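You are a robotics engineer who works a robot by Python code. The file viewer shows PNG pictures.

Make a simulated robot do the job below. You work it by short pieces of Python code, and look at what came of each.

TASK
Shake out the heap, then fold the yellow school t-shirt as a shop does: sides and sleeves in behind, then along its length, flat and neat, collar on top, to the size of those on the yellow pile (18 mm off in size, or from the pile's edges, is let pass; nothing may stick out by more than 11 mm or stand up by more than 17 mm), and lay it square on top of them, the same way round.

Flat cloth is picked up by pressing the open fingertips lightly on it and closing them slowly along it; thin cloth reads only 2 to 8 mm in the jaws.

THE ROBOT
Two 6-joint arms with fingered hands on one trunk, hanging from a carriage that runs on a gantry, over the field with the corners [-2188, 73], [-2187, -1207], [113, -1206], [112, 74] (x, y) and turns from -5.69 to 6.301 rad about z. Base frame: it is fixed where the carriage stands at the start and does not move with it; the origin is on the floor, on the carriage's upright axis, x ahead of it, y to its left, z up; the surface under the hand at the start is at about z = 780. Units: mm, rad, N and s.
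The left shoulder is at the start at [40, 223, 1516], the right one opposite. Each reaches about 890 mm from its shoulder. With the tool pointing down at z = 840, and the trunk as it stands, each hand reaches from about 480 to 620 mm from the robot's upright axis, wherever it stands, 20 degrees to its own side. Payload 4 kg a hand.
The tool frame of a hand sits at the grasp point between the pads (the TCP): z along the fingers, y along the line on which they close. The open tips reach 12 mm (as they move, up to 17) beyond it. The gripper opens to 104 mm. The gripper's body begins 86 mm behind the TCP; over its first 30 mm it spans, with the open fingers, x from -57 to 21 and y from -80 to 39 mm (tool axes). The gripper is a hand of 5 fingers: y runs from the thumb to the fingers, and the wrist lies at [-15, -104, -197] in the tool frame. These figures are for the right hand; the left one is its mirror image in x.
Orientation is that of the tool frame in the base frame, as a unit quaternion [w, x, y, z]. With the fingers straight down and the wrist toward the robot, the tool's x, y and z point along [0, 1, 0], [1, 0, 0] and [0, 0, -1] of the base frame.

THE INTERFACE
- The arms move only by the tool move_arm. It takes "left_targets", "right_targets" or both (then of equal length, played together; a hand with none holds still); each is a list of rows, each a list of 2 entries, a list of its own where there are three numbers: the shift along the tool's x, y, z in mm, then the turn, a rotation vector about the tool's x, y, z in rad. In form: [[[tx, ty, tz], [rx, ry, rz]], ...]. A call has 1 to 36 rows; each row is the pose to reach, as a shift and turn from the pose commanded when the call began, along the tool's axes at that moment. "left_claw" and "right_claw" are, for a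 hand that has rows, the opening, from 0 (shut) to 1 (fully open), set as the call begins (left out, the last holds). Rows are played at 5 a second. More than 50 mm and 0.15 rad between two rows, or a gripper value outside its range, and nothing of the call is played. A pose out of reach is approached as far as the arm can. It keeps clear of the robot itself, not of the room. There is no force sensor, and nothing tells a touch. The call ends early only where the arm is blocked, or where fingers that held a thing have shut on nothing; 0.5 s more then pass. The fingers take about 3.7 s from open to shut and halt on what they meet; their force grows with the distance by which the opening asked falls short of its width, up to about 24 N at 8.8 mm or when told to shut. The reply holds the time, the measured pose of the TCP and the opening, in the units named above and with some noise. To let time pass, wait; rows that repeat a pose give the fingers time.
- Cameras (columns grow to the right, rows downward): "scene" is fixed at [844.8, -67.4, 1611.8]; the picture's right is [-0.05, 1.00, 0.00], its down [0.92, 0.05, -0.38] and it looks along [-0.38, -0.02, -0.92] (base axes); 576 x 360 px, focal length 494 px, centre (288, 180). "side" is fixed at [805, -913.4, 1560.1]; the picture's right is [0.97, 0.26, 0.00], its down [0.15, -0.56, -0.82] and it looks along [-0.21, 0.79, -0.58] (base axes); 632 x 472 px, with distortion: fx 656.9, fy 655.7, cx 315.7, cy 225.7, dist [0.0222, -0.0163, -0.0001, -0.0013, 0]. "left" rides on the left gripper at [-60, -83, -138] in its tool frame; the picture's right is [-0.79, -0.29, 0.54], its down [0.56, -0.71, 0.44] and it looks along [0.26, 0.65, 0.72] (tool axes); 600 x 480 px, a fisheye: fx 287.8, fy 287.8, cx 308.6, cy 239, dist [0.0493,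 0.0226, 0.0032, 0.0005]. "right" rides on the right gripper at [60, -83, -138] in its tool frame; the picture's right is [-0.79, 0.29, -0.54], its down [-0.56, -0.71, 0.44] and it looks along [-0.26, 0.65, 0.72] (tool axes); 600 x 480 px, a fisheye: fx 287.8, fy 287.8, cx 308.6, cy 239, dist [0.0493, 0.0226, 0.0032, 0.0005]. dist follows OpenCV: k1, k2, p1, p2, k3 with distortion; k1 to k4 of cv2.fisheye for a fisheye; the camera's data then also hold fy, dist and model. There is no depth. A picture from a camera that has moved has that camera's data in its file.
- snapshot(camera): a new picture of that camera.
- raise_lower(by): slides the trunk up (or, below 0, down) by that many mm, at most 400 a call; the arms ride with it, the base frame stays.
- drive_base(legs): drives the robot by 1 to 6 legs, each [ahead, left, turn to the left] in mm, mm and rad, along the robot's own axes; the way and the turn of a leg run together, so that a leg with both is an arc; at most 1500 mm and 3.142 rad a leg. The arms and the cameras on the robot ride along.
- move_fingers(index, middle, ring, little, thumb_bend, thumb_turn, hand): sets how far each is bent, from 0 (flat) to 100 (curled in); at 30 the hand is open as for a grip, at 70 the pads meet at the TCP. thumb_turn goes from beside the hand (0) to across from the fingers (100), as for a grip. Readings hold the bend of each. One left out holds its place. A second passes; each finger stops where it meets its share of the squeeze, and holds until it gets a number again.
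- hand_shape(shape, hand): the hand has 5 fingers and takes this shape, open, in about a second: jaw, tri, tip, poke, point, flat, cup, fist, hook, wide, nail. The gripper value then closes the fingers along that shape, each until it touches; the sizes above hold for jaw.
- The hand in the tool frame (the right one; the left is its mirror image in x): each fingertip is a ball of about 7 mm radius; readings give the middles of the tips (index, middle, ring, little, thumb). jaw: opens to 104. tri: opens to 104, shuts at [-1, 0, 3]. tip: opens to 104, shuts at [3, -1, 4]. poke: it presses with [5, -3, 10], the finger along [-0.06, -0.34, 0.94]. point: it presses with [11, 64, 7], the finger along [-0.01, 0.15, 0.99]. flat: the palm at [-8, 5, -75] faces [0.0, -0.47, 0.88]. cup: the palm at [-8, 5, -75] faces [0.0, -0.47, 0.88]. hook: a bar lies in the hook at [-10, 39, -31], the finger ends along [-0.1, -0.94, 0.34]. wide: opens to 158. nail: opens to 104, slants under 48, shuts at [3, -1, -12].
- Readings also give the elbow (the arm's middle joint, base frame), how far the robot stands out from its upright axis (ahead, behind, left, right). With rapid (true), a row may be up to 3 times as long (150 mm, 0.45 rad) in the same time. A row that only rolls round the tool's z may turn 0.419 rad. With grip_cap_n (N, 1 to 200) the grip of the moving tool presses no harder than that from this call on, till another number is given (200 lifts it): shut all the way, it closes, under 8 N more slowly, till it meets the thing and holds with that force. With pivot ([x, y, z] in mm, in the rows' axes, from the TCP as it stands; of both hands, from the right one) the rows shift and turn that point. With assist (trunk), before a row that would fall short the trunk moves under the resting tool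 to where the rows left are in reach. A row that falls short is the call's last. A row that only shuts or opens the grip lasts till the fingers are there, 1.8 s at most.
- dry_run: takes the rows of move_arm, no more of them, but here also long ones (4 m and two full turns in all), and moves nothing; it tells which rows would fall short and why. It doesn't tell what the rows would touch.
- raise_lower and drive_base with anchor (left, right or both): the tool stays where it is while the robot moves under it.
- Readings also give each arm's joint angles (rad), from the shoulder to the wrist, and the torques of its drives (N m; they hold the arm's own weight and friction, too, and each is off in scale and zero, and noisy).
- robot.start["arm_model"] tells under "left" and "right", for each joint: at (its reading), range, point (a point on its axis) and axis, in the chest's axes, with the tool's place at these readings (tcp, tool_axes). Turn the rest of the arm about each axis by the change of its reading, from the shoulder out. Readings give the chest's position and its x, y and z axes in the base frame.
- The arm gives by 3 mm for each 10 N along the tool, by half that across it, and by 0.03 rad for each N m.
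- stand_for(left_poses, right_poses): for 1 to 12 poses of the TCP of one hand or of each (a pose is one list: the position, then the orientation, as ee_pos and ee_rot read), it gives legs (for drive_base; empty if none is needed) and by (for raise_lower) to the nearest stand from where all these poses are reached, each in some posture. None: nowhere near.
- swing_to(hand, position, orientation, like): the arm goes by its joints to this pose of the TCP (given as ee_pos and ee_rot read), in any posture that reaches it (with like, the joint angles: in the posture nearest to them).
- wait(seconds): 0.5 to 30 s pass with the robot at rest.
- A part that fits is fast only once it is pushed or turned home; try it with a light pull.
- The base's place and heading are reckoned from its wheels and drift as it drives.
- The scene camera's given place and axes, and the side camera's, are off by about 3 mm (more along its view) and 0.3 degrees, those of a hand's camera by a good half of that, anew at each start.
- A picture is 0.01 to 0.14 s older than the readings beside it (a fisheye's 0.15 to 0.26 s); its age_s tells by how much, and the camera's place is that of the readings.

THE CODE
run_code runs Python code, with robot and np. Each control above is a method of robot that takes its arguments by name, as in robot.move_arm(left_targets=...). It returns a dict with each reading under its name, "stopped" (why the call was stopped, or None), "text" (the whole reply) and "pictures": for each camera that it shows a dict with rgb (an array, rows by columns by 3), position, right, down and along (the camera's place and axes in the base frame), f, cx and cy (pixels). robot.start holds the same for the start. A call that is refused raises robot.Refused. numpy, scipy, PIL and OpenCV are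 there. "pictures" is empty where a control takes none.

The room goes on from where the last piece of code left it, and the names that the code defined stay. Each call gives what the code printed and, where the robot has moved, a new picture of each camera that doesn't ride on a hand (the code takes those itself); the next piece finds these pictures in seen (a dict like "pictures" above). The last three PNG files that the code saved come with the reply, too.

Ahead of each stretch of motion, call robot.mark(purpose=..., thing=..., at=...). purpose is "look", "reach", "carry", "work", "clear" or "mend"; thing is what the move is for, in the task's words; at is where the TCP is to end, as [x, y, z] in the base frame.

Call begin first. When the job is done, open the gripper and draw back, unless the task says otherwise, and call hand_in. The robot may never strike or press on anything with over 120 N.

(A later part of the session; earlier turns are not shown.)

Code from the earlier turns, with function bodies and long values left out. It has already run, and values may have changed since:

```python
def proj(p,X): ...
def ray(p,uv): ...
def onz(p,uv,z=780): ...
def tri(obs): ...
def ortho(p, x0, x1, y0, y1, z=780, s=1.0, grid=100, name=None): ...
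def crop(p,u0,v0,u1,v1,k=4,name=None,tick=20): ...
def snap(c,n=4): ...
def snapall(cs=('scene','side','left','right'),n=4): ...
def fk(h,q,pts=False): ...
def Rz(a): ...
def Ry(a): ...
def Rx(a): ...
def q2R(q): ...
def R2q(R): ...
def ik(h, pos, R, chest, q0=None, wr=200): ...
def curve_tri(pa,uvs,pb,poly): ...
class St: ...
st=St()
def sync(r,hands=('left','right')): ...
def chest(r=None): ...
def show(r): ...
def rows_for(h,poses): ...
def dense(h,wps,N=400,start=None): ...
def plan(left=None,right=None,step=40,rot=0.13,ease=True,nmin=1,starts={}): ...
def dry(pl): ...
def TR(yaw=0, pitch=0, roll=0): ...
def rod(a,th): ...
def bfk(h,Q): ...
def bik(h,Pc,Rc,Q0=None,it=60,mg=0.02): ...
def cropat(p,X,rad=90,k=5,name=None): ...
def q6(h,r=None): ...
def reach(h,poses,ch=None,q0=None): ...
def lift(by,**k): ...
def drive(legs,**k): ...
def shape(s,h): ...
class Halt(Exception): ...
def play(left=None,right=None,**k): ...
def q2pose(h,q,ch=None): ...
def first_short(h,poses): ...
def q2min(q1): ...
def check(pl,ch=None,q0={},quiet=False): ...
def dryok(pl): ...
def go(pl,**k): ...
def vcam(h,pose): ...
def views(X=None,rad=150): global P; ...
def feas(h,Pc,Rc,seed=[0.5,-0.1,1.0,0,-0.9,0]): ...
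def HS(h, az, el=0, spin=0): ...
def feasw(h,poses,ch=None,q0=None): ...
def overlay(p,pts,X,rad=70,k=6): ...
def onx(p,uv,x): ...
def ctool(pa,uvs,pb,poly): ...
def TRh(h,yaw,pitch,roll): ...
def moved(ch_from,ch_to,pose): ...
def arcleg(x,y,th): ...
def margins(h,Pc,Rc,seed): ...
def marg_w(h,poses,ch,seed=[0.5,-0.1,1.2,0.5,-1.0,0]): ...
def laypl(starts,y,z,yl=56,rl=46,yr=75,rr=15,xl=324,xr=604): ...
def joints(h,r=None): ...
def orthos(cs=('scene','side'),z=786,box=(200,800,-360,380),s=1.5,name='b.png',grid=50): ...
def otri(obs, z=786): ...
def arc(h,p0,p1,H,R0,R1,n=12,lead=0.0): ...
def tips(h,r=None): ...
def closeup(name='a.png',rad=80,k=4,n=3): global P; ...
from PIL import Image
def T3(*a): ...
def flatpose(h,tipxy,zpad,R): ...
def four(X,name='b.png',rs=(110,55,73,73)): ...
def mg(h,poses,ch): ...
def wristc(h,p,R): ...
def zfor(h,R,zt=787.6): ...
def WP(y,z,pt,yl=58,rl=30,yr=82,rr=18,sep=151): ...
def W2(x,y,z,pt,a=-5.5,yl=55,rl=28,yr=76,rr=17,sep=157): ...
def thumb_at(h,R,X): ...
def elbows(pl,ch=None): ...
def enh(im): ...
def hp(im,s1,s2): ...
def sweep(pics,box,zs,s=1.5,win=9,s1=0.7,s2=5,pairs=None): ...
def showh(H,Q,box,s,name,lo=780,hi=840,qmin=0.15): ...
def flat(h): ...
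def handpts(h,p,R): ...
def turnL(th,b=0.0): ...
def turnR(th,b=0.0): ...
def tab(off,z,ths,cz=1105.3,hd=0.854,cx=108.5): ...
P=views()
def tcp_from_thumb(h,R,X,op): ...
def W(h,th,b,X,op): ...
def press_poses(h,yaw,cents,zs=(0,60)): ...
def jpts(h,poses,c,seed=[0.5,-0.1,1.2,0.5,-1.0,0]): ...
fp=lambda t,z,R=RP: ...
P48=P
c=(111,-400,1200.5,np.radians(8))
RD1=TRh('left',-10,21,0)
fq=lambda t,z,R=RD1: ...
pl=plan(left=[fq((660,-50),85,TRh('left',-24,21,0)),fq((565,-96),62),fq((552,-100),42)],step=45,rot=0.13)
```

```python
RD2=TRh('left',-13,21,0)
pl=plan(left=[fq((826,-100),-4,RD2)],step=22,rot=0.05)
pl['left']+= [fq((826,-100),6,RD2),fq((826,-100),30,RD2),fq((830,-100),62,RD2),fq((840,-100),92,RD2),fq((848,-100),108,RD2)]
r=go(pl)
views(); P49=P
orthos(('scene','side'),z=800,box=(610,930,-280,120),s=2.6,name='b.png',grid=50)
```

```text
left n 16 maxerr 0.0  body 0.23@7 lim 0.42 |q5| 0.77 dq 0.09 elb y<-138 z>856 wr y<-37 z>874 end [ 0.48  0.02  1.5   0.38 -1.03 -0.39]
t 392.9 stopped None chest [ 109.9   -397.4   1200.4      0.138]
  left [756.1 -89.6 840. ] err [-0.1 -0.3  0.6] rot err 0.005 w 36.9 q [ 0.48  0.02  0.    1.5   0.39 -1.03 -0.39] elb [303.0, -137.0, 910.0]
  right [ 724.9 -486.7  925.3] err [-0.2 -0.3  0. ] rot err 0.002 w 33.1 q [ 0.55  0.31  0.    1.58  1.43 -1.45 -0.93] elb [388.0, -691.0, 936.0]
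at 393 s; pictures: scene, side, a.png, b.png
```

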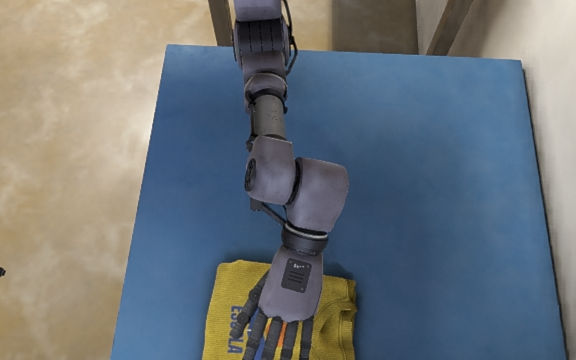

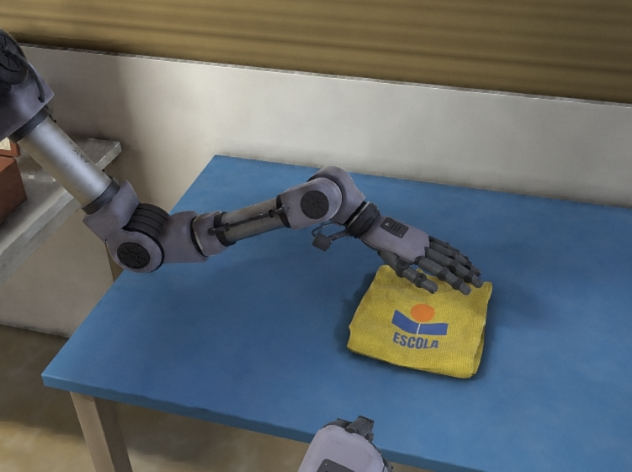

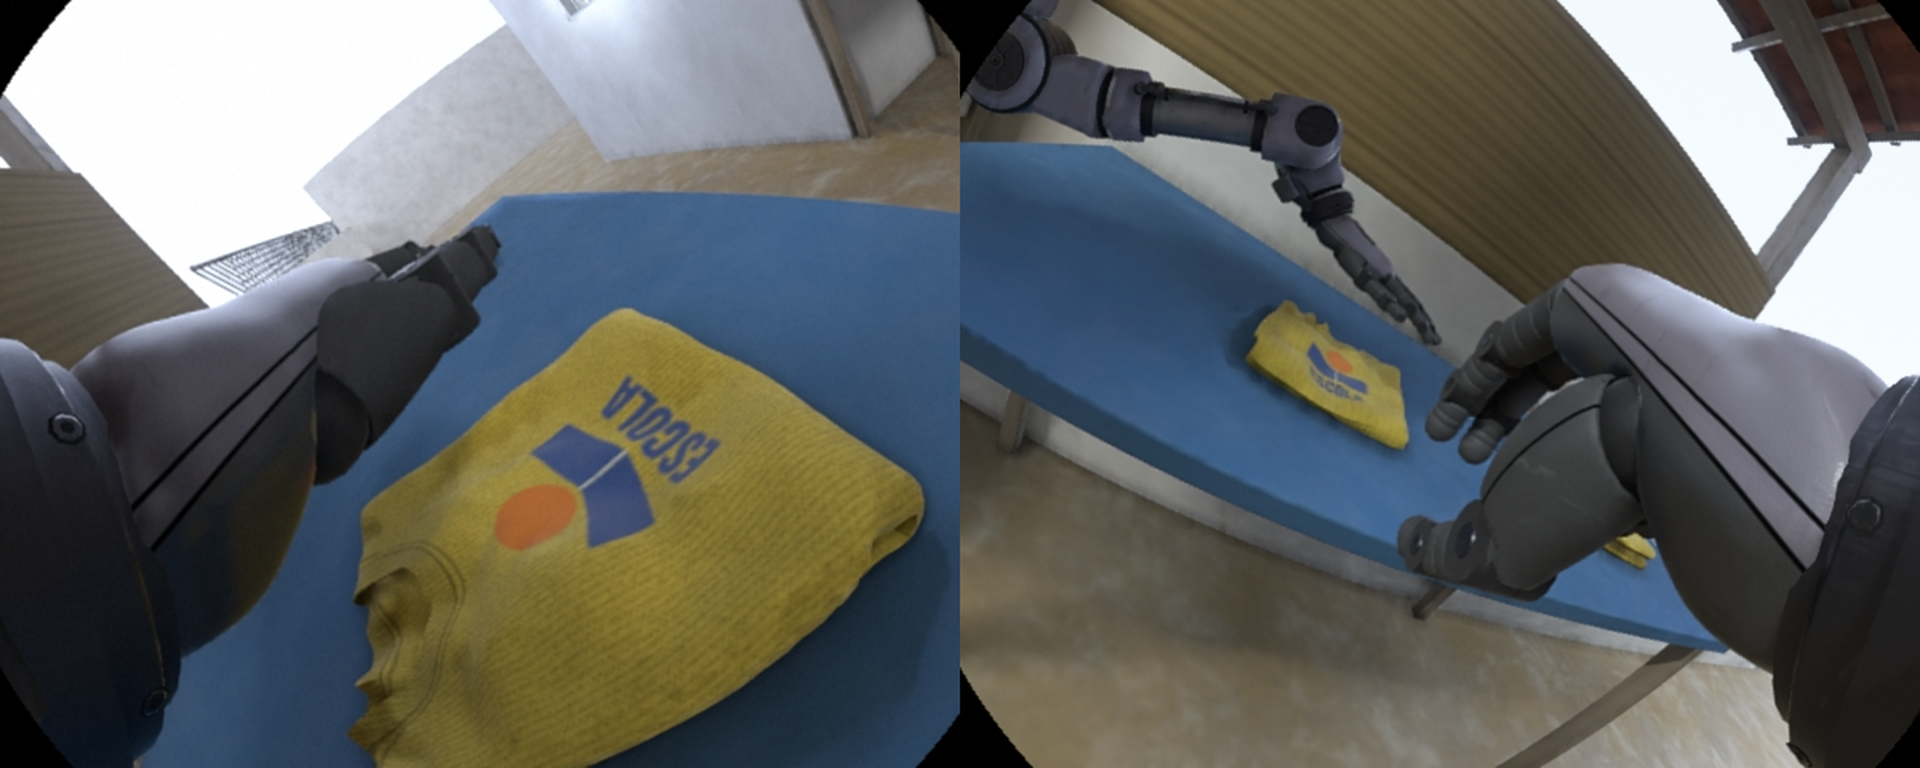

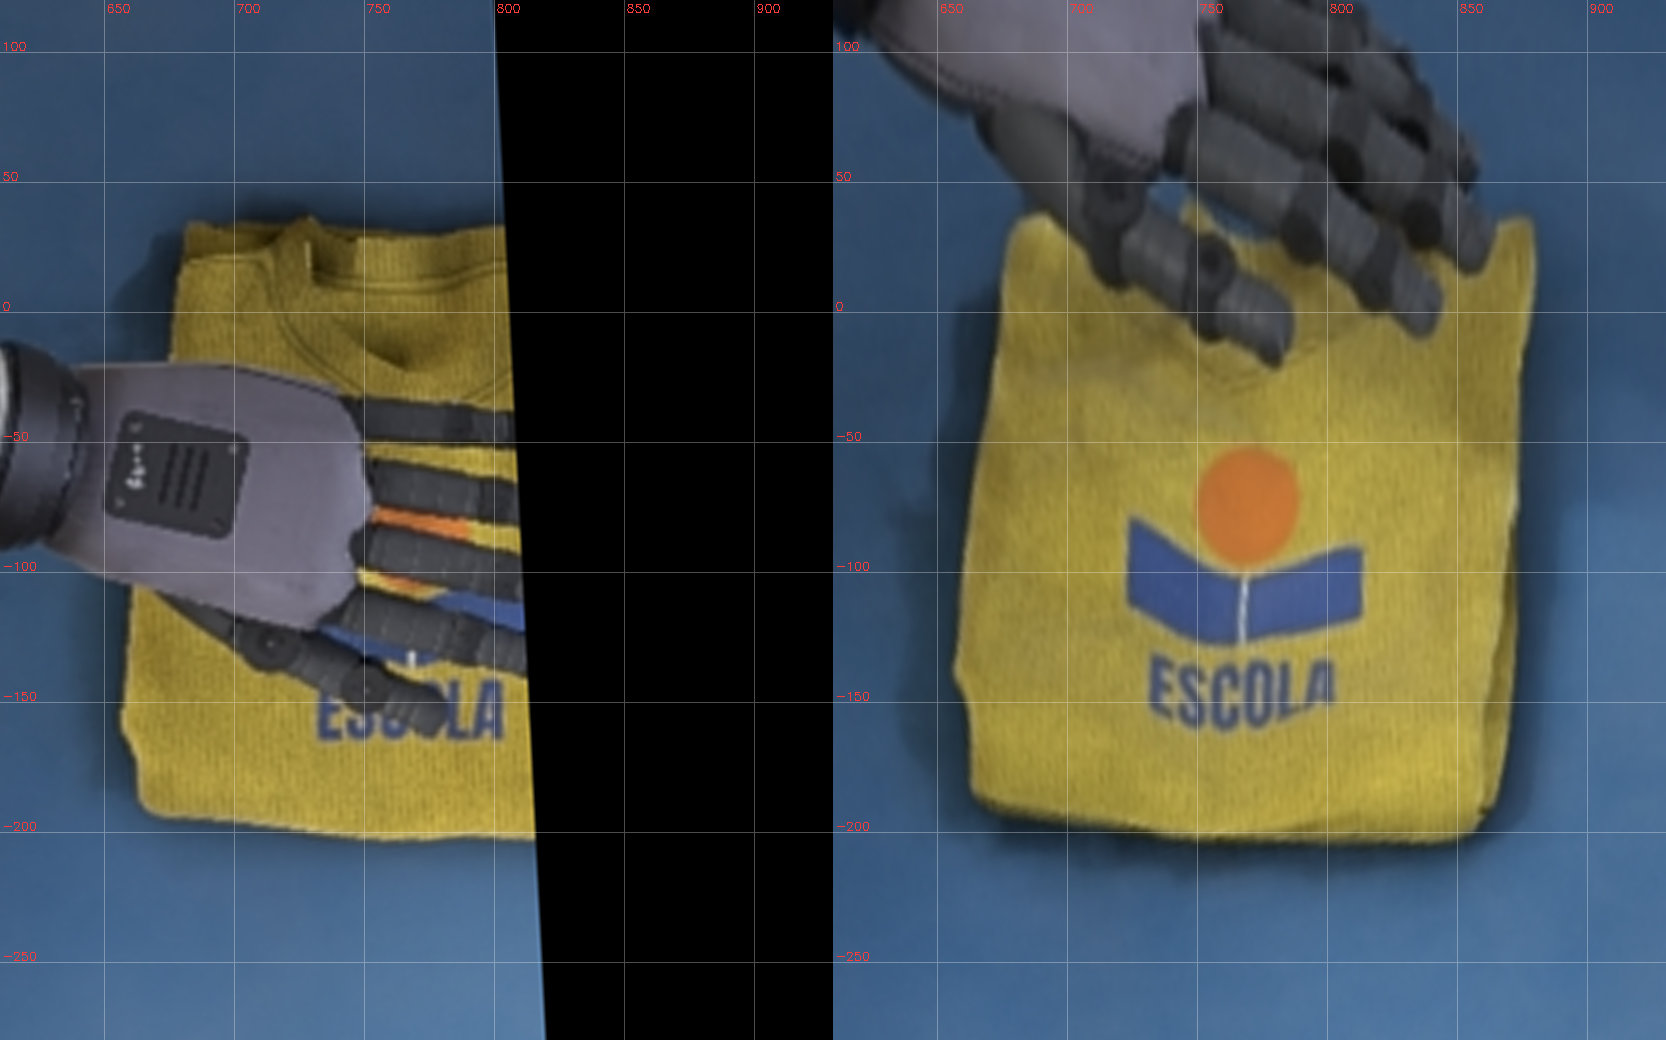

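```python
names=[k for k in globals() if k.startswith('P') and k[1:].isdigit()]
cand=[]
for k in names:
    S=globals()[k]
    if not isinstance(S,dict): continue
    for c,p in S.items():
        if c in('left','right') and isinstance(p,dict):
            X=np.array([-200,-450,720.]); d=X-np.array(p['position']); a=np.degrees(np.arccos(d@np.array(p['along'])/np.linalg.norm(d)))
            cand.append((round(a),k,c))
cand.sort(); print(cand[:10])
ims=[globals()[k][c]['rgb'] for a,k,c in cand[:6]]
Image.fromarray(np.vstack([np.hstack(ims[:3]),np.hstack(ims[3:6])])).save('a.png')
print(onz(P['side'],(120,147),720),onz(P['side'],(0,252),720),onz(P['side'],(24,197),720),onz(P['side'],(0,222),720))
Image.fromarray(P48['right']['rgb'][:200,:250]).resize((1250,1000),Image.LANCZOS).save('b.png')
```

```text
[(63, 'P6', 'left'), (78, 'P7', 'left'), (80, 'P46', 'right'), (80, 'P47', 'right'), (80, 'P48', 'right'), (81, 'P10', 'left'), (81, 'P11', 'left'), (83, 'P12', 'right'), (83, 'P8', 'right'), (84, 'P22', 'right')]
[-92.288 451.476 720.   ] [-109.011  -25.869  720.   ] [-188.858  172.049  720.   ] [-178.052   68.872  720.   ]
at 393 s; pictures: a.png, b.png
```

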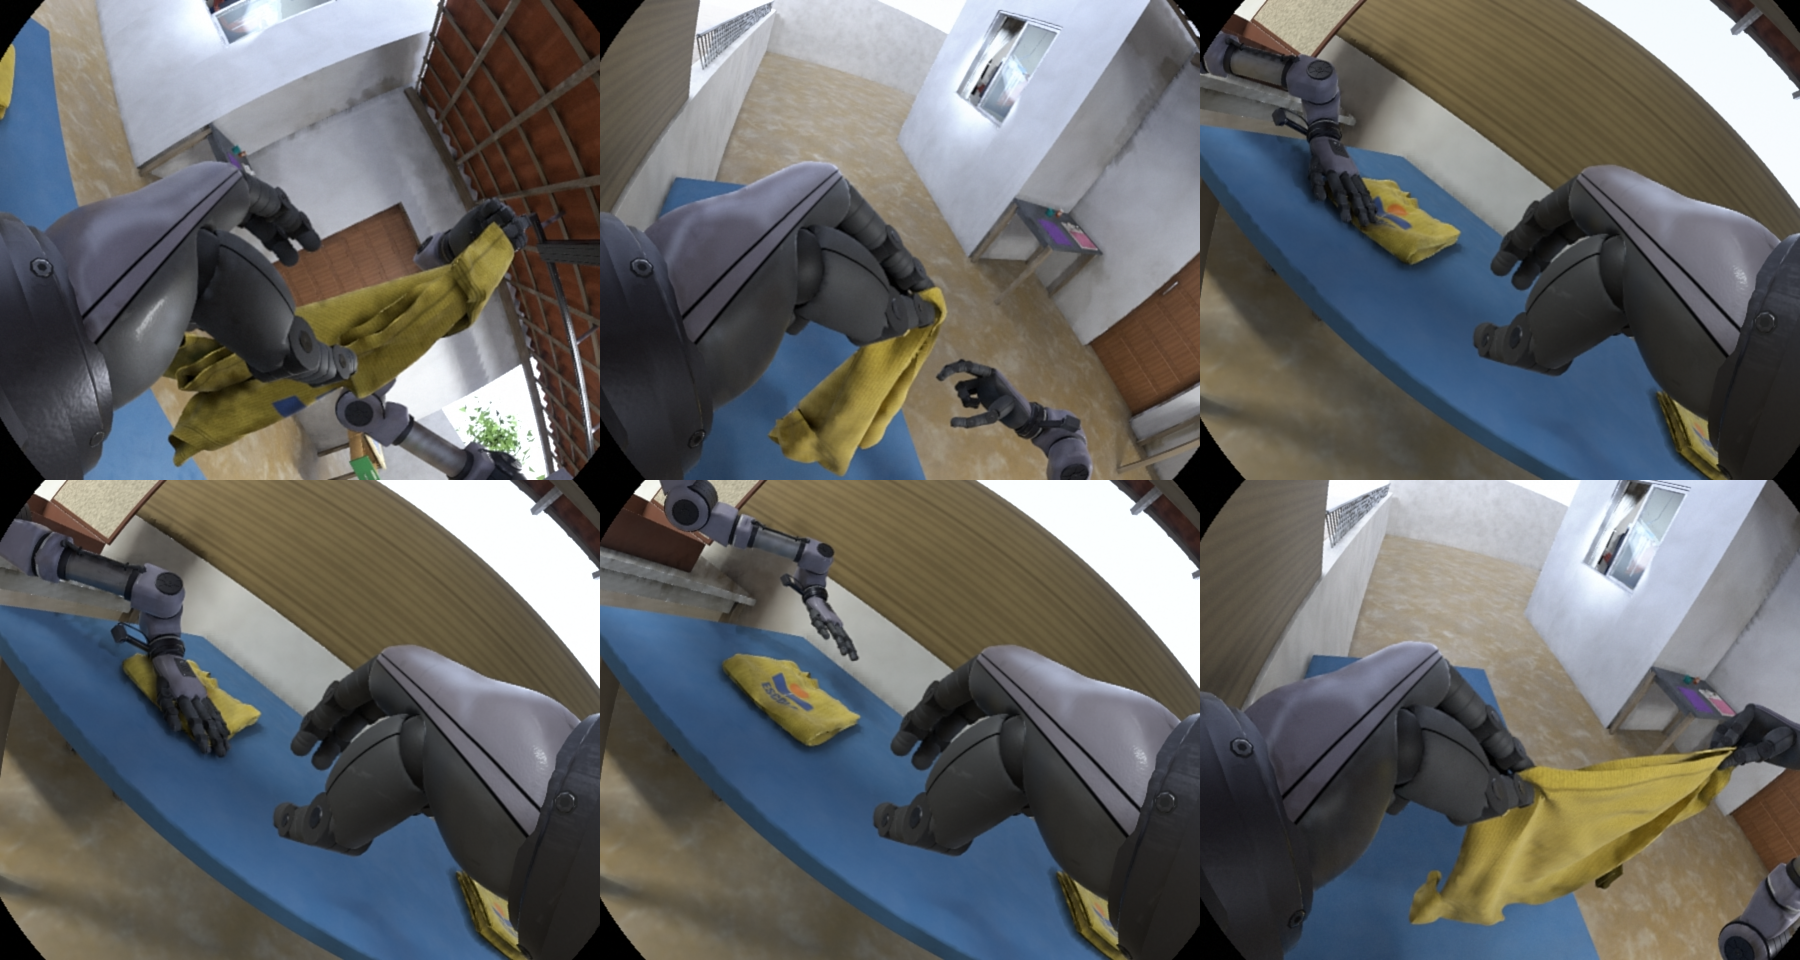

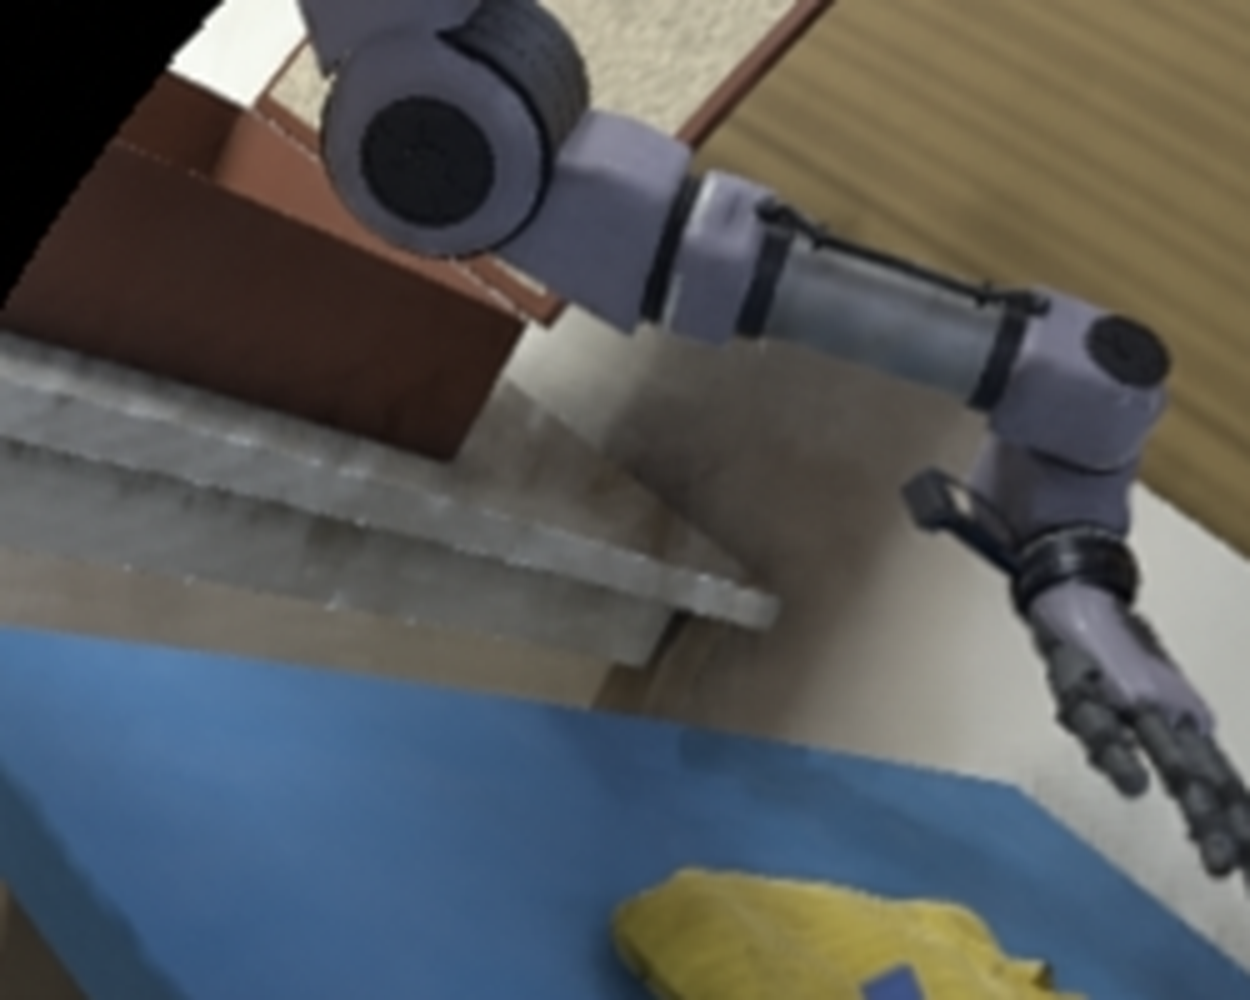

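```python
Ps=P; P=P48
print('bench corner',T3(('side',120,147),('right',153,119)))
print('box bottom',T3(('side',24,197),('right',90,92)))
print('box top',T3(('side',17,161),('right',104,64)))
print('lid corner',T3(('side',19,155),('right',110,64)))
P=Ps
Image.fromarray(P48['side']['rgb'][:300,:200]).resize((1000,1500),Image.LANCZOS).save('a.png')
print({k:v for k,v in st.r.items() if 'out' in k or 'stand' in k or 'extent' in k})
print(st.r['text'][-900:])
```

```text
bench corner (array([-29.4, 344.9, 781.5]), [6.2, 6.2])
box bottom (array([-118.5,   95.9,  779.4]), [0.5, 0.5])
box top (array([-97.3,  79. , 879.5]), [3.0, 3.0])
lid corner (array([-100.3,   97.3,  885.6]), [0.4, 0.4])
{"left joints allow a turn about the tool's z of": [1.571, -2.793], 'stands out': [780.0, 90.0, 340.0, 410.0]}
87, -1.031, -0.389]
left_joint torques: [19.32, 1.52, 0.89, 8.58, -0.51, 1.27, -0.02]
left_elbow: [303.0, -137.0, 910.0]
right_ee_pos: [724.9, -486.7, 925.3]
right_ee_rot: [0.032, 0.101, 0.948, 0.299]
right_grip_width: 33.1
right_shape: tri
right_bend: [58.0, 58.0, 95.0, 96.0, 57.0, 100.0]
right_fingertips: [[9.3, 22.7, 4.2], [-10.5, 23.5, 4.2], [-25.7, -7.1, -55.1], [-42.3, -10.6, -61.6], [0.3, -24.2, 3.2]]
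right_joint angles: [0.545, 0.314, 0.0, 1.583, 1.433, -1.452, -0.93]
right_joint torques: [16.97, 3.55, 0.12, 7.43, 0.51, 0.62, -0.16]
right_elbow: [388.0, -691.0, 936.0]
left joints allow a turn about the tool's z of: [1.571, -2.793]
trunk travel left (down, up): [-374.0, 426.0]
robot x, y, heading: [110.5, -398.8, 0.139]
stands out: [780.0, 90.0, 340.0, 410.0]
chest position: [109.9, -397.4, 1200.4]
chest axes: [[0.9905, 0.1374, -0.0001], [-0.1374, 0.9905, 0.0], [0.0001, 0.0, 1.0]]
at 393 s; pictures: a.png
```

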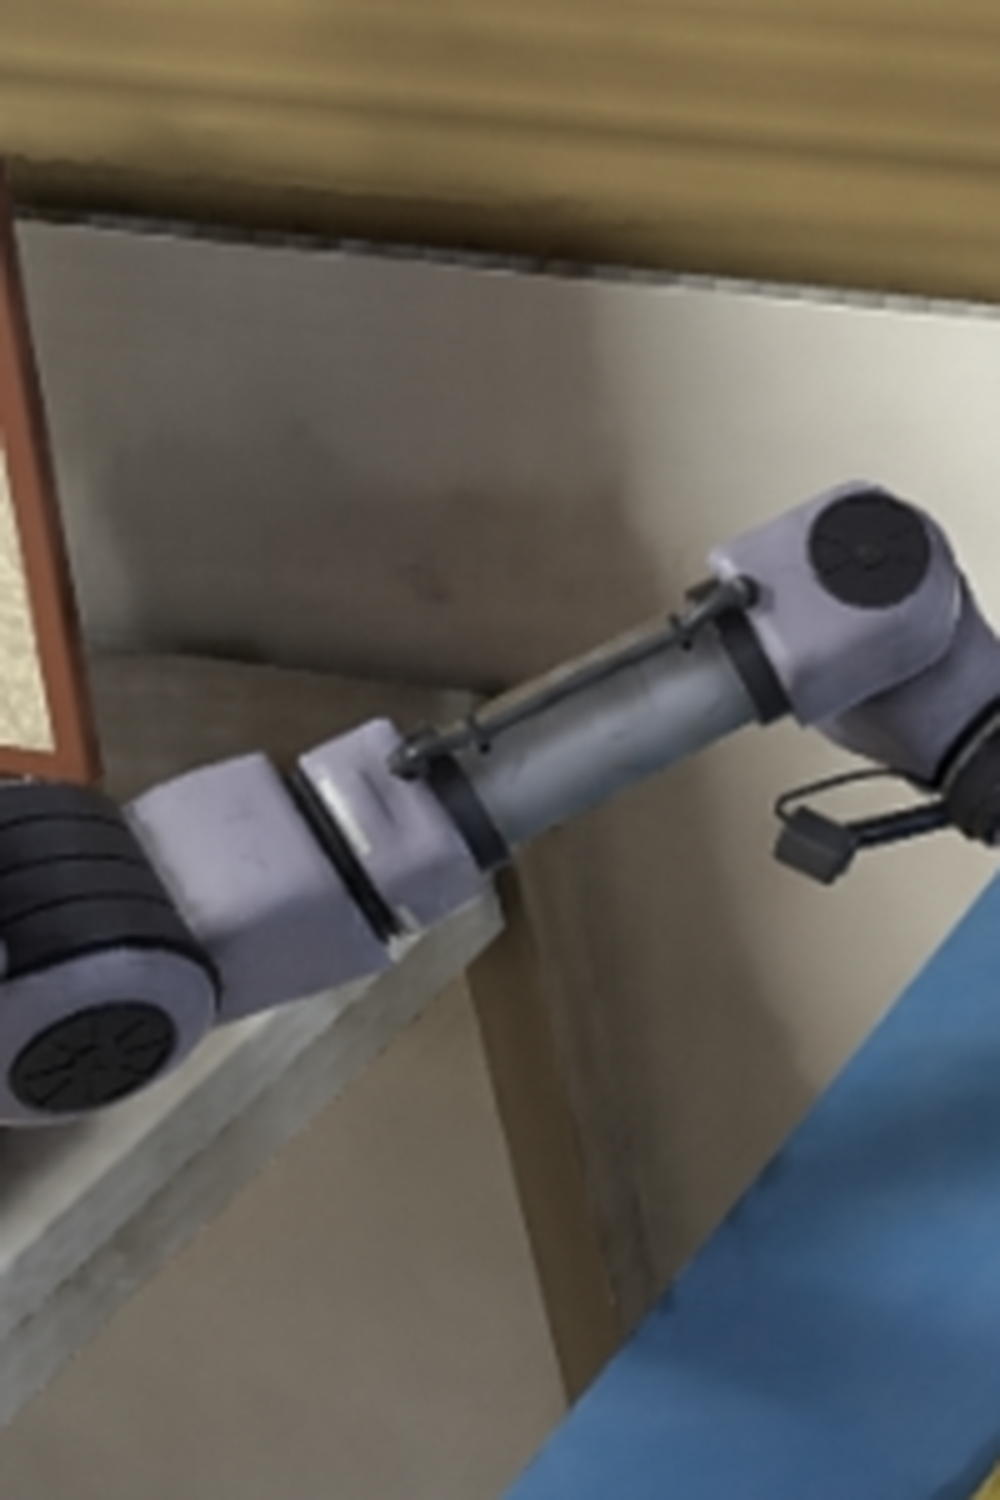

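```python
def track(h,poses,chs,q=None):
    q=q6(h) if q is None else q; out=[]
    for (p,R),c in zip(poses,chs):
        C=Rz(c[3]); Q,e,ps=bik(h,(C.T@(np.array(p)-np.array(c[:3])))[None],(C.T@R)[None],q,it=30); q=Q[0]
        J=ps[0]@C.T+np.array(c[:3]); out.append((q.copy(),e[0],J))
    return out
def ptrack(o,ev=1):
    for q,e,J in o[::ev]: print('  q',q.round(2),'e %.1f'%e,'body %.2f'%(q[1]-q2min(q[0])),'elb',J[2].round().astype(int),'wr',J[4].round().astype(int))
c0=np.array(chest()); c1=np.array([112,-120,1200.4,np.radians(-78)])
chs=[c0+(c1-c0)*t for t in np.linspace(0,1,11)]
o=track('left',[st.cmd['left']]*11,chs); ptrack(o)
print('reach out at z=1200..1000')
c2=np.array([112,-120,1000,np.radians(-78)])
for cy in (-120,-60,0):
  c2[1]=cy; print('cy',cy)
  ps=[flatpose('left',(x,-95),z,TRh('left',yaw,21,0))[:2] for x,z,yaw in ((830,0,-13),(900,0,-13),(1000,0,-10),(1100,0,-8),(1160,0,-5),(1220,45,0),(1245,42,0),(1258,42,0))]
  ptrack(track('left',ps,[c2]*len(ps),o[-1][0]))
```

```text
q [ 0.48  0.02  1.5   0.38 -1.03 -0.39] e 0.0 body 0.27 elb [ 303 -138  910] wr [596 -37 986]
  q [ 0.35  0.16  1.67  0.36 -1.02 -0.21] e 0.0 body 0.37 elb [297 -94 891] wr [596 -37 986]
  q [ 0.19  0.32  1.81  0.33 -0.98  0.02] e 0.0 body 0.51 elb [294 -36 885] wr [596 -37 986]
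  q [ 0.    0.51  1.92  0.25 -0.9   0.32] e 0.0 body 0.70 elb [298  36 900] wr [596 -37 986]
  q [-0.25  0.76  2.    0.1  -0.8   0.77] e 0.0 body 0.95 elb [323 121 950] wr [596 -37 986]
  q [-0.8   1.38  1.98 -0.38 -0.73  1.95] e 6.3 body 1.57 elb [ 445  192 1133] wr [596 -40 984]
  q [-0.91  1.35  2.03 -0.53 -0.84  2.15] e 68.4 body 1.54 elb [ 496  174 1130] wr [582 -77 963]
  q [-1.05  1.33  2.08 -0.61 -1.05  2.3 ] e 97.0 body 1.52 elb [ 543  150 1134] wr [560 -99 945]
  q [-1.13  1.36  2.13 -0.63 -1.28  2.47] e 133.7 body 1.55 elb [ 594  108 1143] wr [ 550 -131  945]
  q [-1.13  1.35  2.19 -0.62 -1.52  2.59] e 187.7 body 1.54 elb [ 629   63 1141] wr [ 537 -171  954]
  q [-1.13  1.34  2.25 -0.62 -1.75  2.74] e 252.6 body 1.53 elb [ 654   13 1140] wr [ 514 -207  967]
reach out at z=1200..1000
cy -120
  q [-1.13  1.33  2.49 -0.72 -1.99  2.49] e 251.7 body 1.52 elb [652  18 937] wr [ 459 -199  822]
  q [-1.13  1.44  2.3  -0.49 -1.99  2.61] e 244.2 body 1.63 elb [667 -15 954] wr [ 511 -224  779]
  q [-1.13  1.47  1.99 -0.25 -1.64  2.65] e 229.6 body 1.66 elb [669 -23 958] wr [ 604 -229  728]
  q [-0.92  1.32  1.48 -0.22 -0.89  2.47] e 230.2 body 1.51 elb [654   5 924] wr [ 758 -201  710]
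  q [-1.05  1.5   0.46 -0.41  0.29  2.9 ] e 66.2 body 1.69 elb [673 -36 962] wr [970 -73 866]
  q [-0.43  1.5   0.27 -1.21  0.45  2.98] e 46.8 body 1.69 elb [678 -58 965] wr [983 -96 921]
  q [-0.17  1.46  0.21 -1.38  0.42  2.98] e 21.3 body 1.65 elb [678 -64 957] wr [985 -90 920]
  q [ 0.89  1.4   0.05 -2.05  0.37  2.68] e 106.8 body 1.79 elb [ 684 -105  987] wr [ 993 -129  969]
cy -60
  q [-1.13  1.31  2.47 -0.46 -1.99  2.37] e 141.4 body 1.50 elb [650  83 935] wr [ 475 -146  810]
  q [-1.13  1.39  2.28 -0.37 -1.91  2.4 ] e 159.2 body 1.58 elb [660  61 946] wr [ 522 -159  768]
  q [-1.1   1.42  1.99 -0.09 -1.55  2.37] e 190.6 body 1.61 elb [665  49 950] wr [ 616 -166  724]
  q [-1.02  1.54  1.59  0.13 -0.93  2.35] e 218.9 body 1.73 elb [676  13 968] wr [ 754 -189  736]
  q [-0.74  1.53  1.19  0.74 -0.55  1.61] e 152.0 body 1.72 elb [677   6 969] wr [ 902 -170  822]
  q [-0.17  1.4   0.86  0.72 -0.7   1.1 ] e 50.8 body 1.59 elb [675  -2 939] wr [ 967 -130  910]
  q [ 0.02  1.36  0.68  0.66 -0.6   0.94] e 0.0 body 1.55 elb [674 -13 929] wr [985 -90 920]
  q [ 0.86  1.19  0.23  0.3  -0.55  0.42] e 13.6 body 1.57 elb [ 675 -101  939] wr [993 -96 917]
cy 0
  q [-1.12  1.34  2.46 -0.34 -1.99  2.23] e 94.9 body 1.53 elb [655 132 939] wr [485 -96 804]
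  q [-1.03  1.39  2.28 -0.19 -1.86  2.23] e 126.9 body 1.58 elb [661 115 942] wr [ 536 -124  778]
  q [-0.89  1.48  1.99  0.12 -1.5   2.23] e 167.4 body 1.67 elb [672  84 957] wr [ 639 -170  769]
  q [-0.72  1.53  1.58  0.45 -0.91  1.9 ] e 185.9 body 1.72 elb [678  65 970] wr [ 788 -187  808]
  q [-0.62  1.51  1.27  0.58 -0.68  1.67] e 119.2 body 1.70 elb [677  65 967] wr [ 881 -147  843]
  q [-0.5   1.56  0.93  0.72 -0.59  1.47] e 0.0 body 1.75 elb [680  55 982] wr [960 -90 923]
  q [-1.13  1.83  0.7   1.25 -0.26  1.62] e 22.3 body 2.02 elb [ 683  -14 1010] wr [986 -94 933]
  q [-1.13  1.92  0.53  1.86 -0.21  1.22] e 109.8 body 2.11 elb [ 680  -41 1022] wr [996 -91 988]
at 393 s; pictures: none, as the robot has not moved
```

```python
def solve(h,poses,c,seeds=([0.3,1.2,0.6,0.5,-0.6,0.6],[0.0,0.7,1.3,0.4,-0.8,0.3],[0.7,1.2,0.3,0.2,-0.4,0.5],[-0.3,1.4,0.7,1.0,-0.5,0.9])):
    C=Rz(c[3]); Pc=np.array([C.T@(np.array(p,float)-np.array(c[:3])) for p,R in poses]);Rc=np.array([C.T@R for p,R in poses])
    bq=None
    for s in seeds:
        Q,e,ps=bik(h,Pc,Rc,s,it=80); e=e+(Q[:,4]>0)*0.5+(Q[:,1]>1.57)*0.5
        if bq is None: bq,be,bp=Q.copy(),e.copy(),ps.copy()
        else:
            w=e<be-0.1; bq[w]=Q[w]; be[w]=e[w]; bp[w]=ps[w]
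    return bq,be,bp@C.T+np.array(c[:3])
xs=[(830,0),(950,0),(1050,0),(1150,0),(1200,45),(1230,45),(1245,42),(1255,42),(1262,42),(1268,42)]
for cz in (990,1100):
 for hd in (-45,-60,-70,-78):
  for cy in (-200,-140,-80,-20):
    c=(112,cy,cz,np.radians(hd))
    Q,e,J=solve('left',[flatpose('left',(x,-95),z,TRh('left',-5,23,0))[:2] for x,z in xs],c)
    print(cz,hd,cy,' '.join(('%4d/%3d'%(x,J[i,2,2]) if e[i]<1.5 else '   -    ') for i,(x,z) in enumerate(xs)))
```

```text
990 -45 -200    -        -     1050/820 1150/804 1200/873    -        -        -        -        -    
990 -45 -140  830/849  950/785 1050/762 1150/799 1200/882    -        -        -        -        -    
990 -45 -80  830/668  950/711 1050/741 1150/806 1200/916    -        -        -        -        -    
990 -45 -20  830/657  950/695 1050/741 1150/826    -        -        -        -        -        -    
990 -60 -200    -        -        -        -     1200/918 1230/887    -        -        -        -    
990 -60 -140    -        -        -        -     1200/865 1230/879    -        -        -        -    
990 -60 -80    -        -        -     1150/831 1200/847 1230/888    -        -        -        -    
990 -60 -20  830/859    -     1050/824 1150/803 1200/851    -        -        -        -        -    
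990 -70 -200    -        -        -        -        -        -     1245/956    -        -        -    
990 -70 -140    -        -        -        -        -        -     1245/909 1255/928    -        -    
990 -70 -80    -        -        -        -        -     1230/895 1245/892    -        -        -    
990 -70 -20    -        -        -        -     1200/882 1230/876 1245/919    -        -        -    
990 -78 -200    -        -        -        -        -        -     1245/962    -        -        -    
990 -78 -140    -        -        -        -        -        -        -     1255/952    -        -    
990 -78 -80    -        -        -        -        -        -        -     1255/936    -        -    
990 -78 -20    -        -        -        -        -        -     1245/907 1255/924    -        -    
1100 -45 -200  830/970  950/901 1050/862 1150/893    -        -        -        -        -        -    
1100 -45 -140  830/817  950/828 1050/836 1150/895    -        -        -        -        -        -    
1100 -45 -80  830/768  950/794 1050/825 1150/912    -        -        -        -        -        -    
1100 -45 -20  830/756  950/784 1050/828    -        -        -        -        -        -        -    
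1100 -60 -200    -        -        -     1150/942 1200/946    -        -        -        -        -    
1100 -60 -140    -        -        -     1150/911 1200/933    -        -        -        -        -    
1100 -60 -80  830/950  950/1018 1050/919 1150/890 1200/931    -        -        -        -        -    
1100 -60 -20  830/818  950/861 1050/862 1150/884 1200/952    -        -        -        -        -    
1100 -70 -200    -        -        -        -     1200/1015 1230/989    -        -        -        -    
1100 -70 -140    -        -        -     1150/1042 1200/996 1230/968    -        -        -        -    
1100 -70 -80    -        -        -     1150/968 1200/957 1230/971    -        -        -        -    
1100 -70 -20    -        -        -     1150/920 1200/934    -        -        -        -        -    
1100 -78 -200    -        -        -        -        -     1230/1006    -        -        -        -    
1100 -78 -140    -        -        -        -        -     1230/993    -        -        -        -    
1100 -78 -80    -        -        -        -        -     1230/977    -        -        -        -    
1100 -78 -20    -        -        -     1150/1034 1200/995 1230/965    -        -        -        -
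at 393 s; pictures: none, as the robot has not moved
```

```python
cF=(112,-70,990,np.radians(-72))
def toW(c,p,R): C=Rz(c[3]); return C@np.array(p,float)+np.array(c[:3]),C@R
def toC(c,p,R): C=Rz(c[3]); return C.T@(np.array(p,float)-np.array(c[:3])),C.T@R
for p in [(520,130,40),(560,150,80),(520,180,120),(580,120,140),(600,160,60)]:
    for yaw,pit in ((70,35),(60,40),(75,25)):
        W_=toW(cF,p,TRh('right',yaw,pit,0))
        m,Q,J=jpts('right',[W_],cF,[1.3,-0.2,1.2,0.5,-1.0,-0.5])
        print(p,yaw,pit,m.round(2),Q[0].round(2),'elb',J[0,2].round(),'wr',J[0,4].round(),'tcp',W_[0].round())
for hd in (-68,-72,-76):
  for cy in (-100,-70,-40,-10):
    c=(112,cy,990,np.radians(hd)); xs=[(1190,85),(1215,85),(1240,85),(1205,35),(1220,35),(1235,35),(1245,35),(1250,35),(1255,35),(1260,35)]
    Q,e,J=solve('left',[flatpose('left',(x,-85),z,TRh('left',0,21,0))[:2] for x,z in xs],c)
    print(hd,cy,' '.join(('%4d/%3d'%(x,J[i,2,2]) if e[i]<1.5 else '   -    ') for i,(x,z) in enumerate(xs)))
```

```text
(520, 130, 40) 70 35 [-1.] [ 1.03 -0.38  1.88  0.46 -1.95 -0.37] elb [ 123. -412.  850.] wr [ 106. -573. 1125.] tcp [ 396. -524. 1030.]
(520, 130, 40) 60 40 [-1.] [ 0.97 -0.38  2.04  0.16 -1.95 -0.45] elb [ 121. -404.  833.] wr [  62. -534. 1117.] tcp [ 396. -524. 1030.]
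(520, 130, 40) 75 25 [-1.] [ 1.14 -0.38  1.72  0.53 -1.99 -0.37] elb [ 128. -426.  885.] wr [ 135. -593. 1158.] tcp [ 396. -524. 1030.]
(560, 150, 80) 70 35 [-1.] [ 1.19 -0.38  1.62  0.55 -1.78 -0.34] elb [ 129. -430.  899.] wr [ 153. -606. 1165.] tcp [ 428. -556. 1070.]
(560, 150, 80) 60 40 [-1.] [ 1.1  -0.38  1.8   0.28 -1.77 -0.34] elb [ 126. -421.  871.] wr [ 109. -577. 1148.] tcp [ 428. -556. 1070.]
(560, 150, 80) 75 25 [-1.] [ 1.33 -0.38  1.42  0.62 -1.86 -0.35] elb [ 132. -439.  942.] wr [ 185. -621. 1200.] tcp [ 428. -556. 1070.]
(520, 180, 120) 70 35 [-1.] [ 1.25 -0.38  1.7   0.44 -1.88 -0.25] elb [ 131. -435.  919.] wr [ 128. -576. 1205.] tcp [ 444. -509. 1110.]
(520, 180, 120) 60 40 [-1.] [ 1.19 -0.38  1.89  0.11 -1.91 -0.3 ] elb [ 129. -430.  898.] wr [  78. -534. 1193.] tcp [ 444. -509. 1110.]
(520, 180, 120) 75 25 [-1.] [ 1.38 -0.38  1.49  0.56 -1.94 -0.24] elb [ 133. -441.  961.] wr [ 165. -594. 1240.] tcp [ 444. -509. 1110.]
(580, 120, 140) 70 35 [-1.] [ 1.39 -0.38  1.44  0.72 -1.72 -0.27] elb [ 133. -441.  961.] wr [ 184. -607. 1230.] tcp [ 405. -585. 1130.]
(580, 120, 140) 60 40 [-1.] [ 1.29 -0.38  1.62  0.47 -1.69 -0.23] elb [ 131. -437.  929.] wr [ 144. -588. 1210.] tcp [ 405. -585. 1130.]
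(580, 120, 140) 75 25 [-1.] [ 1.54 -0.38  1.21  0.78 -1.8  -0.33] elb [ 133. -442. 1009.] wr [ 217. -617. 1265.] tcp [ 405. -585. 1130.]
(600, 160, 60) 70 35 [-1.] [ 1.21 -0.38  1.44  0.59 -1.64 -0.41] elb [ 130. -432.  907.] wr [ 187. -637. 1146.] tcp [ 450. -591. 1050.]
(600, 160, 60) 60 40 [-1.] [ 1.1  -0.38  1.63  0.34 -1.61 -0.38] elb [ 126. -421.  872.] wr [ 143. -613. 1126.] tcp [ 450. -591. 1050.]
(600, 160, 60) 75 25 [-1.] [ 1.37 -0.38  1.22  0.64 -1.72 -0.44] elb [ 133. -441.  955.] wr [ 219. -651. 1181.] tcp [ 450. -591. 1050.]
-68 -100    -     1215/939 1240/906 1205/947 1220/888 1235/883 1245/901    -        -        -    
-68 -70    -     1215/894 1240/908 1205/882 1220/872 1235/882 1245/917    -        -        -    
-68 -40 1190/894 1215/882 1240/920 1205/863 1220/867 1235/890    -        -        -        -    
-68 -10 1190/870 1215/882 1240/953 1205/856 1220/870 1235/913    -        -        -        -    
-72 -100    -        -     1240/935    -        -     1235/915 1245/898 1250/905    -        -    
-72 -70    -        -     1240/909    -     1220/932 1235/890 1245/896 1250/918    -        -    
-72 -40    -     1215/926 1240/907 1205/927 1220/885 1235/883 1245/906    -        -        -    
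-72 -10    -     1215/891 1240/917 1205/876 1220/872 1235/888    -        -        -        -    
-76 -100    -        -        -        -        -        -        -     1250/925 1255/915    -    
-76 -70    -        -        -        -        -        -     1245/913 1250/905 1255/924    -    
-76 -40    -        -     1240/928    -        -     1235/910 1245/898 1250/910    -        -    
-76 -10    -        -     1240/910    -     1220/911 1235/889 1245/905    -        -        -
at 393 s; pictures: none, as the robot has not moved
```

```python
for p in [(560,0,80),(600,30,100),(620,50,120),(560,40,160),(640,0,60)]:
    for yaw,pit in ((70,35),(60,40),(75,25),(62,30)):
        W_=toW(cF,p,TRh('right',yaw,pit,0))
        m,Q,J=jpts('right',[W_],cF,[1.3,-0.2,1.2,0.5,-1.0,-0.5])
        cam=W_[0]+W_[1]@np.array([60,-83,-138.]); d=np.array([1250,-80,817])-cam; dt=W_[1].T@d/np.linalg.norm(d)
        cr=np.array([[-0.79,0.29,-0.54],[-0.56,-0.71,0.44],[-0.26,0.65,0.72]])@dt; th=np.arccos(cr[2]); uv=np.array([308.6,239])+287.8*th*(1+0.05*th*th)*cr[:2]/np.linalg.norm(cr[:2])
        print(p,yaw,pit,m.round(2),Q[0].round(2),'elb',J[0,2].round(),'tcp',W_[0].round(),'pile at px',uv.round(),'dist',np.linalg.norm(d).round())
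```

```text
(560, 0, 80) 70 35 [0.15] [ 1.17 -0.18  1.79  0.99 -1.85 -0.2 ] elb [  72. -465.  885.] tcp [ 285. -603. 1070.] pile at px [139. 139.] dist 1242.0
(560, 0, 80) 60 40 [0.2] [ 1.09 -0.27  1.94  0.76 -1.81 -0.17] elb [  94. -442.  862.] tcp [ 285. -603. 1070.] pile at px [ 83. 134.] dist 1222.0
(560, 0, 80) 75 25 [-1.] [ 1.29 -0.2   1.63  1.   -1.99 -0.25] elb [  79. -472.  924.] tcp [ 285. -603. 1070.] pile at px [185. 113.] dist 1246.0
(560, 0, 80) 62 30 [0.05] [ 1.2  -0.28  1.81  0.75 -1.96 -0.17] elb [ 100. -452.  897.] tcp [ 285. -603. 1070.] pile at px [116. 104.] dist 1224.0
(600, 30, 100) 70 35 [0.24] [ 1.28 -0.23  1.55  0.92 -1.76 -0.29] elb [  89. -466.  924.] tcp [ 326. -631. 1090.] pile at px [126. 140.] dist 1222.0
(600, 30, 100) 60 40 [0.28] [ 1.19 -0.31  1.72  0.71 -1.71 -0.24] elb [ 109. -445.  896.] tcp [ 326. -631. 1090.] pile at px [ 70. 136.] dist 1201.0
(600, 30, 100) 75 25 [0.12] [ 1.41 -0.23  1.35  0.93 -1.89 -0.36] elb [  92. -471.  968.] tcp [ 326. -631. 1090.] pile at px [173. 114.] dist 1227.0
(600, 30, 100) 62 30 [0.17] [ 1.3  -0.31  1.57  0.7  -1.84 -0.24] elb [ 111. -453.  932.] tcp [ 326. -631. 1090.] pile at px [103. 106.] dist 1204.0
(620, 50, 120) 70 35 [0.31] [ 1.38 -0.25  1.39  0.89 -1.7  -0.34] elb [  97. -467.  955.] tcp [ 351. -644. 1110.] pile at px [118. 143.] dist 1211.0
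(620, 50, 120) 60 40 [0.22] [ 1.27 -0.33  1.57  0.68 -1.64 -0.26] elb [ 116. -448.  923.] tcp [ 351. -644. 1110.] pile at px [ 61. 140.] dist 1190.0
(620, 50, 120) 75 25 [0.2] [ 1.53 -0.25  1.15  0.9  -1.8  -0.42] elb [  97. -469. 1005.] tcp [ 351. -644. 1110.] pile at px [165. 117.] dist 1217.0
(620, 50, 120) 62 30 [0.24] [ 1.39 -0.32  1.41  0.68 -1.76 -0.27] elb [ 116. -455.  962.] tcp [ 351. -644. 1110.] pile at px [ 95. 110.] dist 1193.0
(560, 40, 160) 70 35 [0.17] [ 1.39 -0.26  1.6   0.92 -1.83 -0.15] elb [ 100. -465.  960.] tcp [ 323. -590. 1150.] pile at px [128. 158.] dist 1227.0
(560, 40, 160) 60 40 [0.15] [ 1.31 -0.35  1.75  0.68 -1.8  -0.11] elb [ 123. -445.  936.] tcp [ 323. -590. 1150.] pile at px [ 71. 156.] dist 1206.0
(560, 40, 160) 75 25 [0.06] [ 1.52 -0.26  1.39  0.96 -1.95 -0.22] elb [  99. -467. 1003.] tcp [ 323. -590. 1150.] pile at px [174. 132.] dist 1232.0
(560, 40, 160) 62 30 [0.09] [ 1.42 -0.34  1.6   0.7  -1.92 -0.12] elb [ 121. -452.  972.] tcp [ 323. -590. 1150.] pile at px [105. 126.] dist 1210.0
(640, 0, 60) 70 35 [0.32] [ 1.25 -0.14  1.44  0.99 -1.69 -0.42] elb [  61. -479.  912.] tcp [ 310. -679. 1050.] pile at px [124. 124.] dist 1246.0
(640, 0, 60) 60 40 [0.4] [ 1.14 -0.2   1.62  0.81 -1.61 -0.33] elb [  75. -460.  877.] tcp [ 310. -679. 1050.] pile at px [ 67. 120.] dist 1224.0
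(640, 0, 60) 75 25 [0.19] [ 1.39 -0.16  1.23  0.96 -1.82 -0.5 ] elb [  69. -483.  959.] tcp [ 310. -679. 1050.] pile at px [171.  99.] dist 1250.0
(640, 0, 60) 62 30 [0.26] [ 1.26 -0.21  1.48  0.77 -1.75 -0.35] elb [  83. -468.  915.] tcp [ 310. -679. 1050.] pile at px [100.  90.] dist 1226.0
at 393 s; pictures: none, as the robot has not moved
```

```python
robot.mark(purpose='reach',thing='yellow pile',at=[1145,-78,830])
tgt=toW(chest(),(620,30,120),TRh('right',72,32,0))
pl=plan(right=[tgt],step=48,rot=0.14); elbows(pl); r=go(pl)
leg=arcleg(112,-70,np.radians(-73)); print(leg)
# path of the axis on this arc
c=chest(); ts=np.linspace(0,1,9); pts=[]
for t in ts:
    d=leg[2]*t; v=np.array([leg[0],leg[1],0.])*t
    if abs(d)>1e-6: v=Rz(d/2)@v*np.sin(d/2)/(d/2)
    pts.append((np.array(c[:3])+Rz(c[3])@v)[:2].round().tolist())
print(pts)
```

```text
right elbow [[394, -683, 939], [409, -665, 947], [425, -644, 958], [442, -621, 975], [458, -597, 996], [473, -573, 1021], [485, -551, 1051], [495, -532, 1083], [501, -516, 1119], [505, -503, 1158], [505, -497, 1178]]
right n 11 maxerr 0.0  body 0.20@10 lim 0.20 |q5| 1.47 dq 0.11 elb y<-497 z>939 wr y<-475 z>1047 end [ 1.42 -0.2   1.33  0.95 -1.75 -0.36]
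t 395.5 stopped None chest [ 109.8   -397.3   1200.3      0.138]
  left [756.  -89.4 839.6] err [-0.2 -0.1  0.2] rot err 0.005 w 36.9 q [ 0.48  0.02  0.    1.5   0.39 -1.03 -0.39] elb [302.0, -137.0, 910.0]
  right [ 719.9 -281.9 1320. ] err [ 0.   0.6 -0.4] rot err 0.003 w 33.1 q [ 1.42 -0.2   0.    1.33  0.95 -1.75 -0.36] elb [505.0, -497.1, 1179.0]
[-189.61267223750218, 301.4951577460228, -1.4119285415989977]
[[110.0, -397.0], [84.0, -361.0], [66.0, -321.0], [54.0, -278.0], [51.0, -233.0], [55.0, -189.0], [67.0, -146.0], [86.0, -106.0], [112.0, -70.0]]
at 395 s; pictures: scene, side
```

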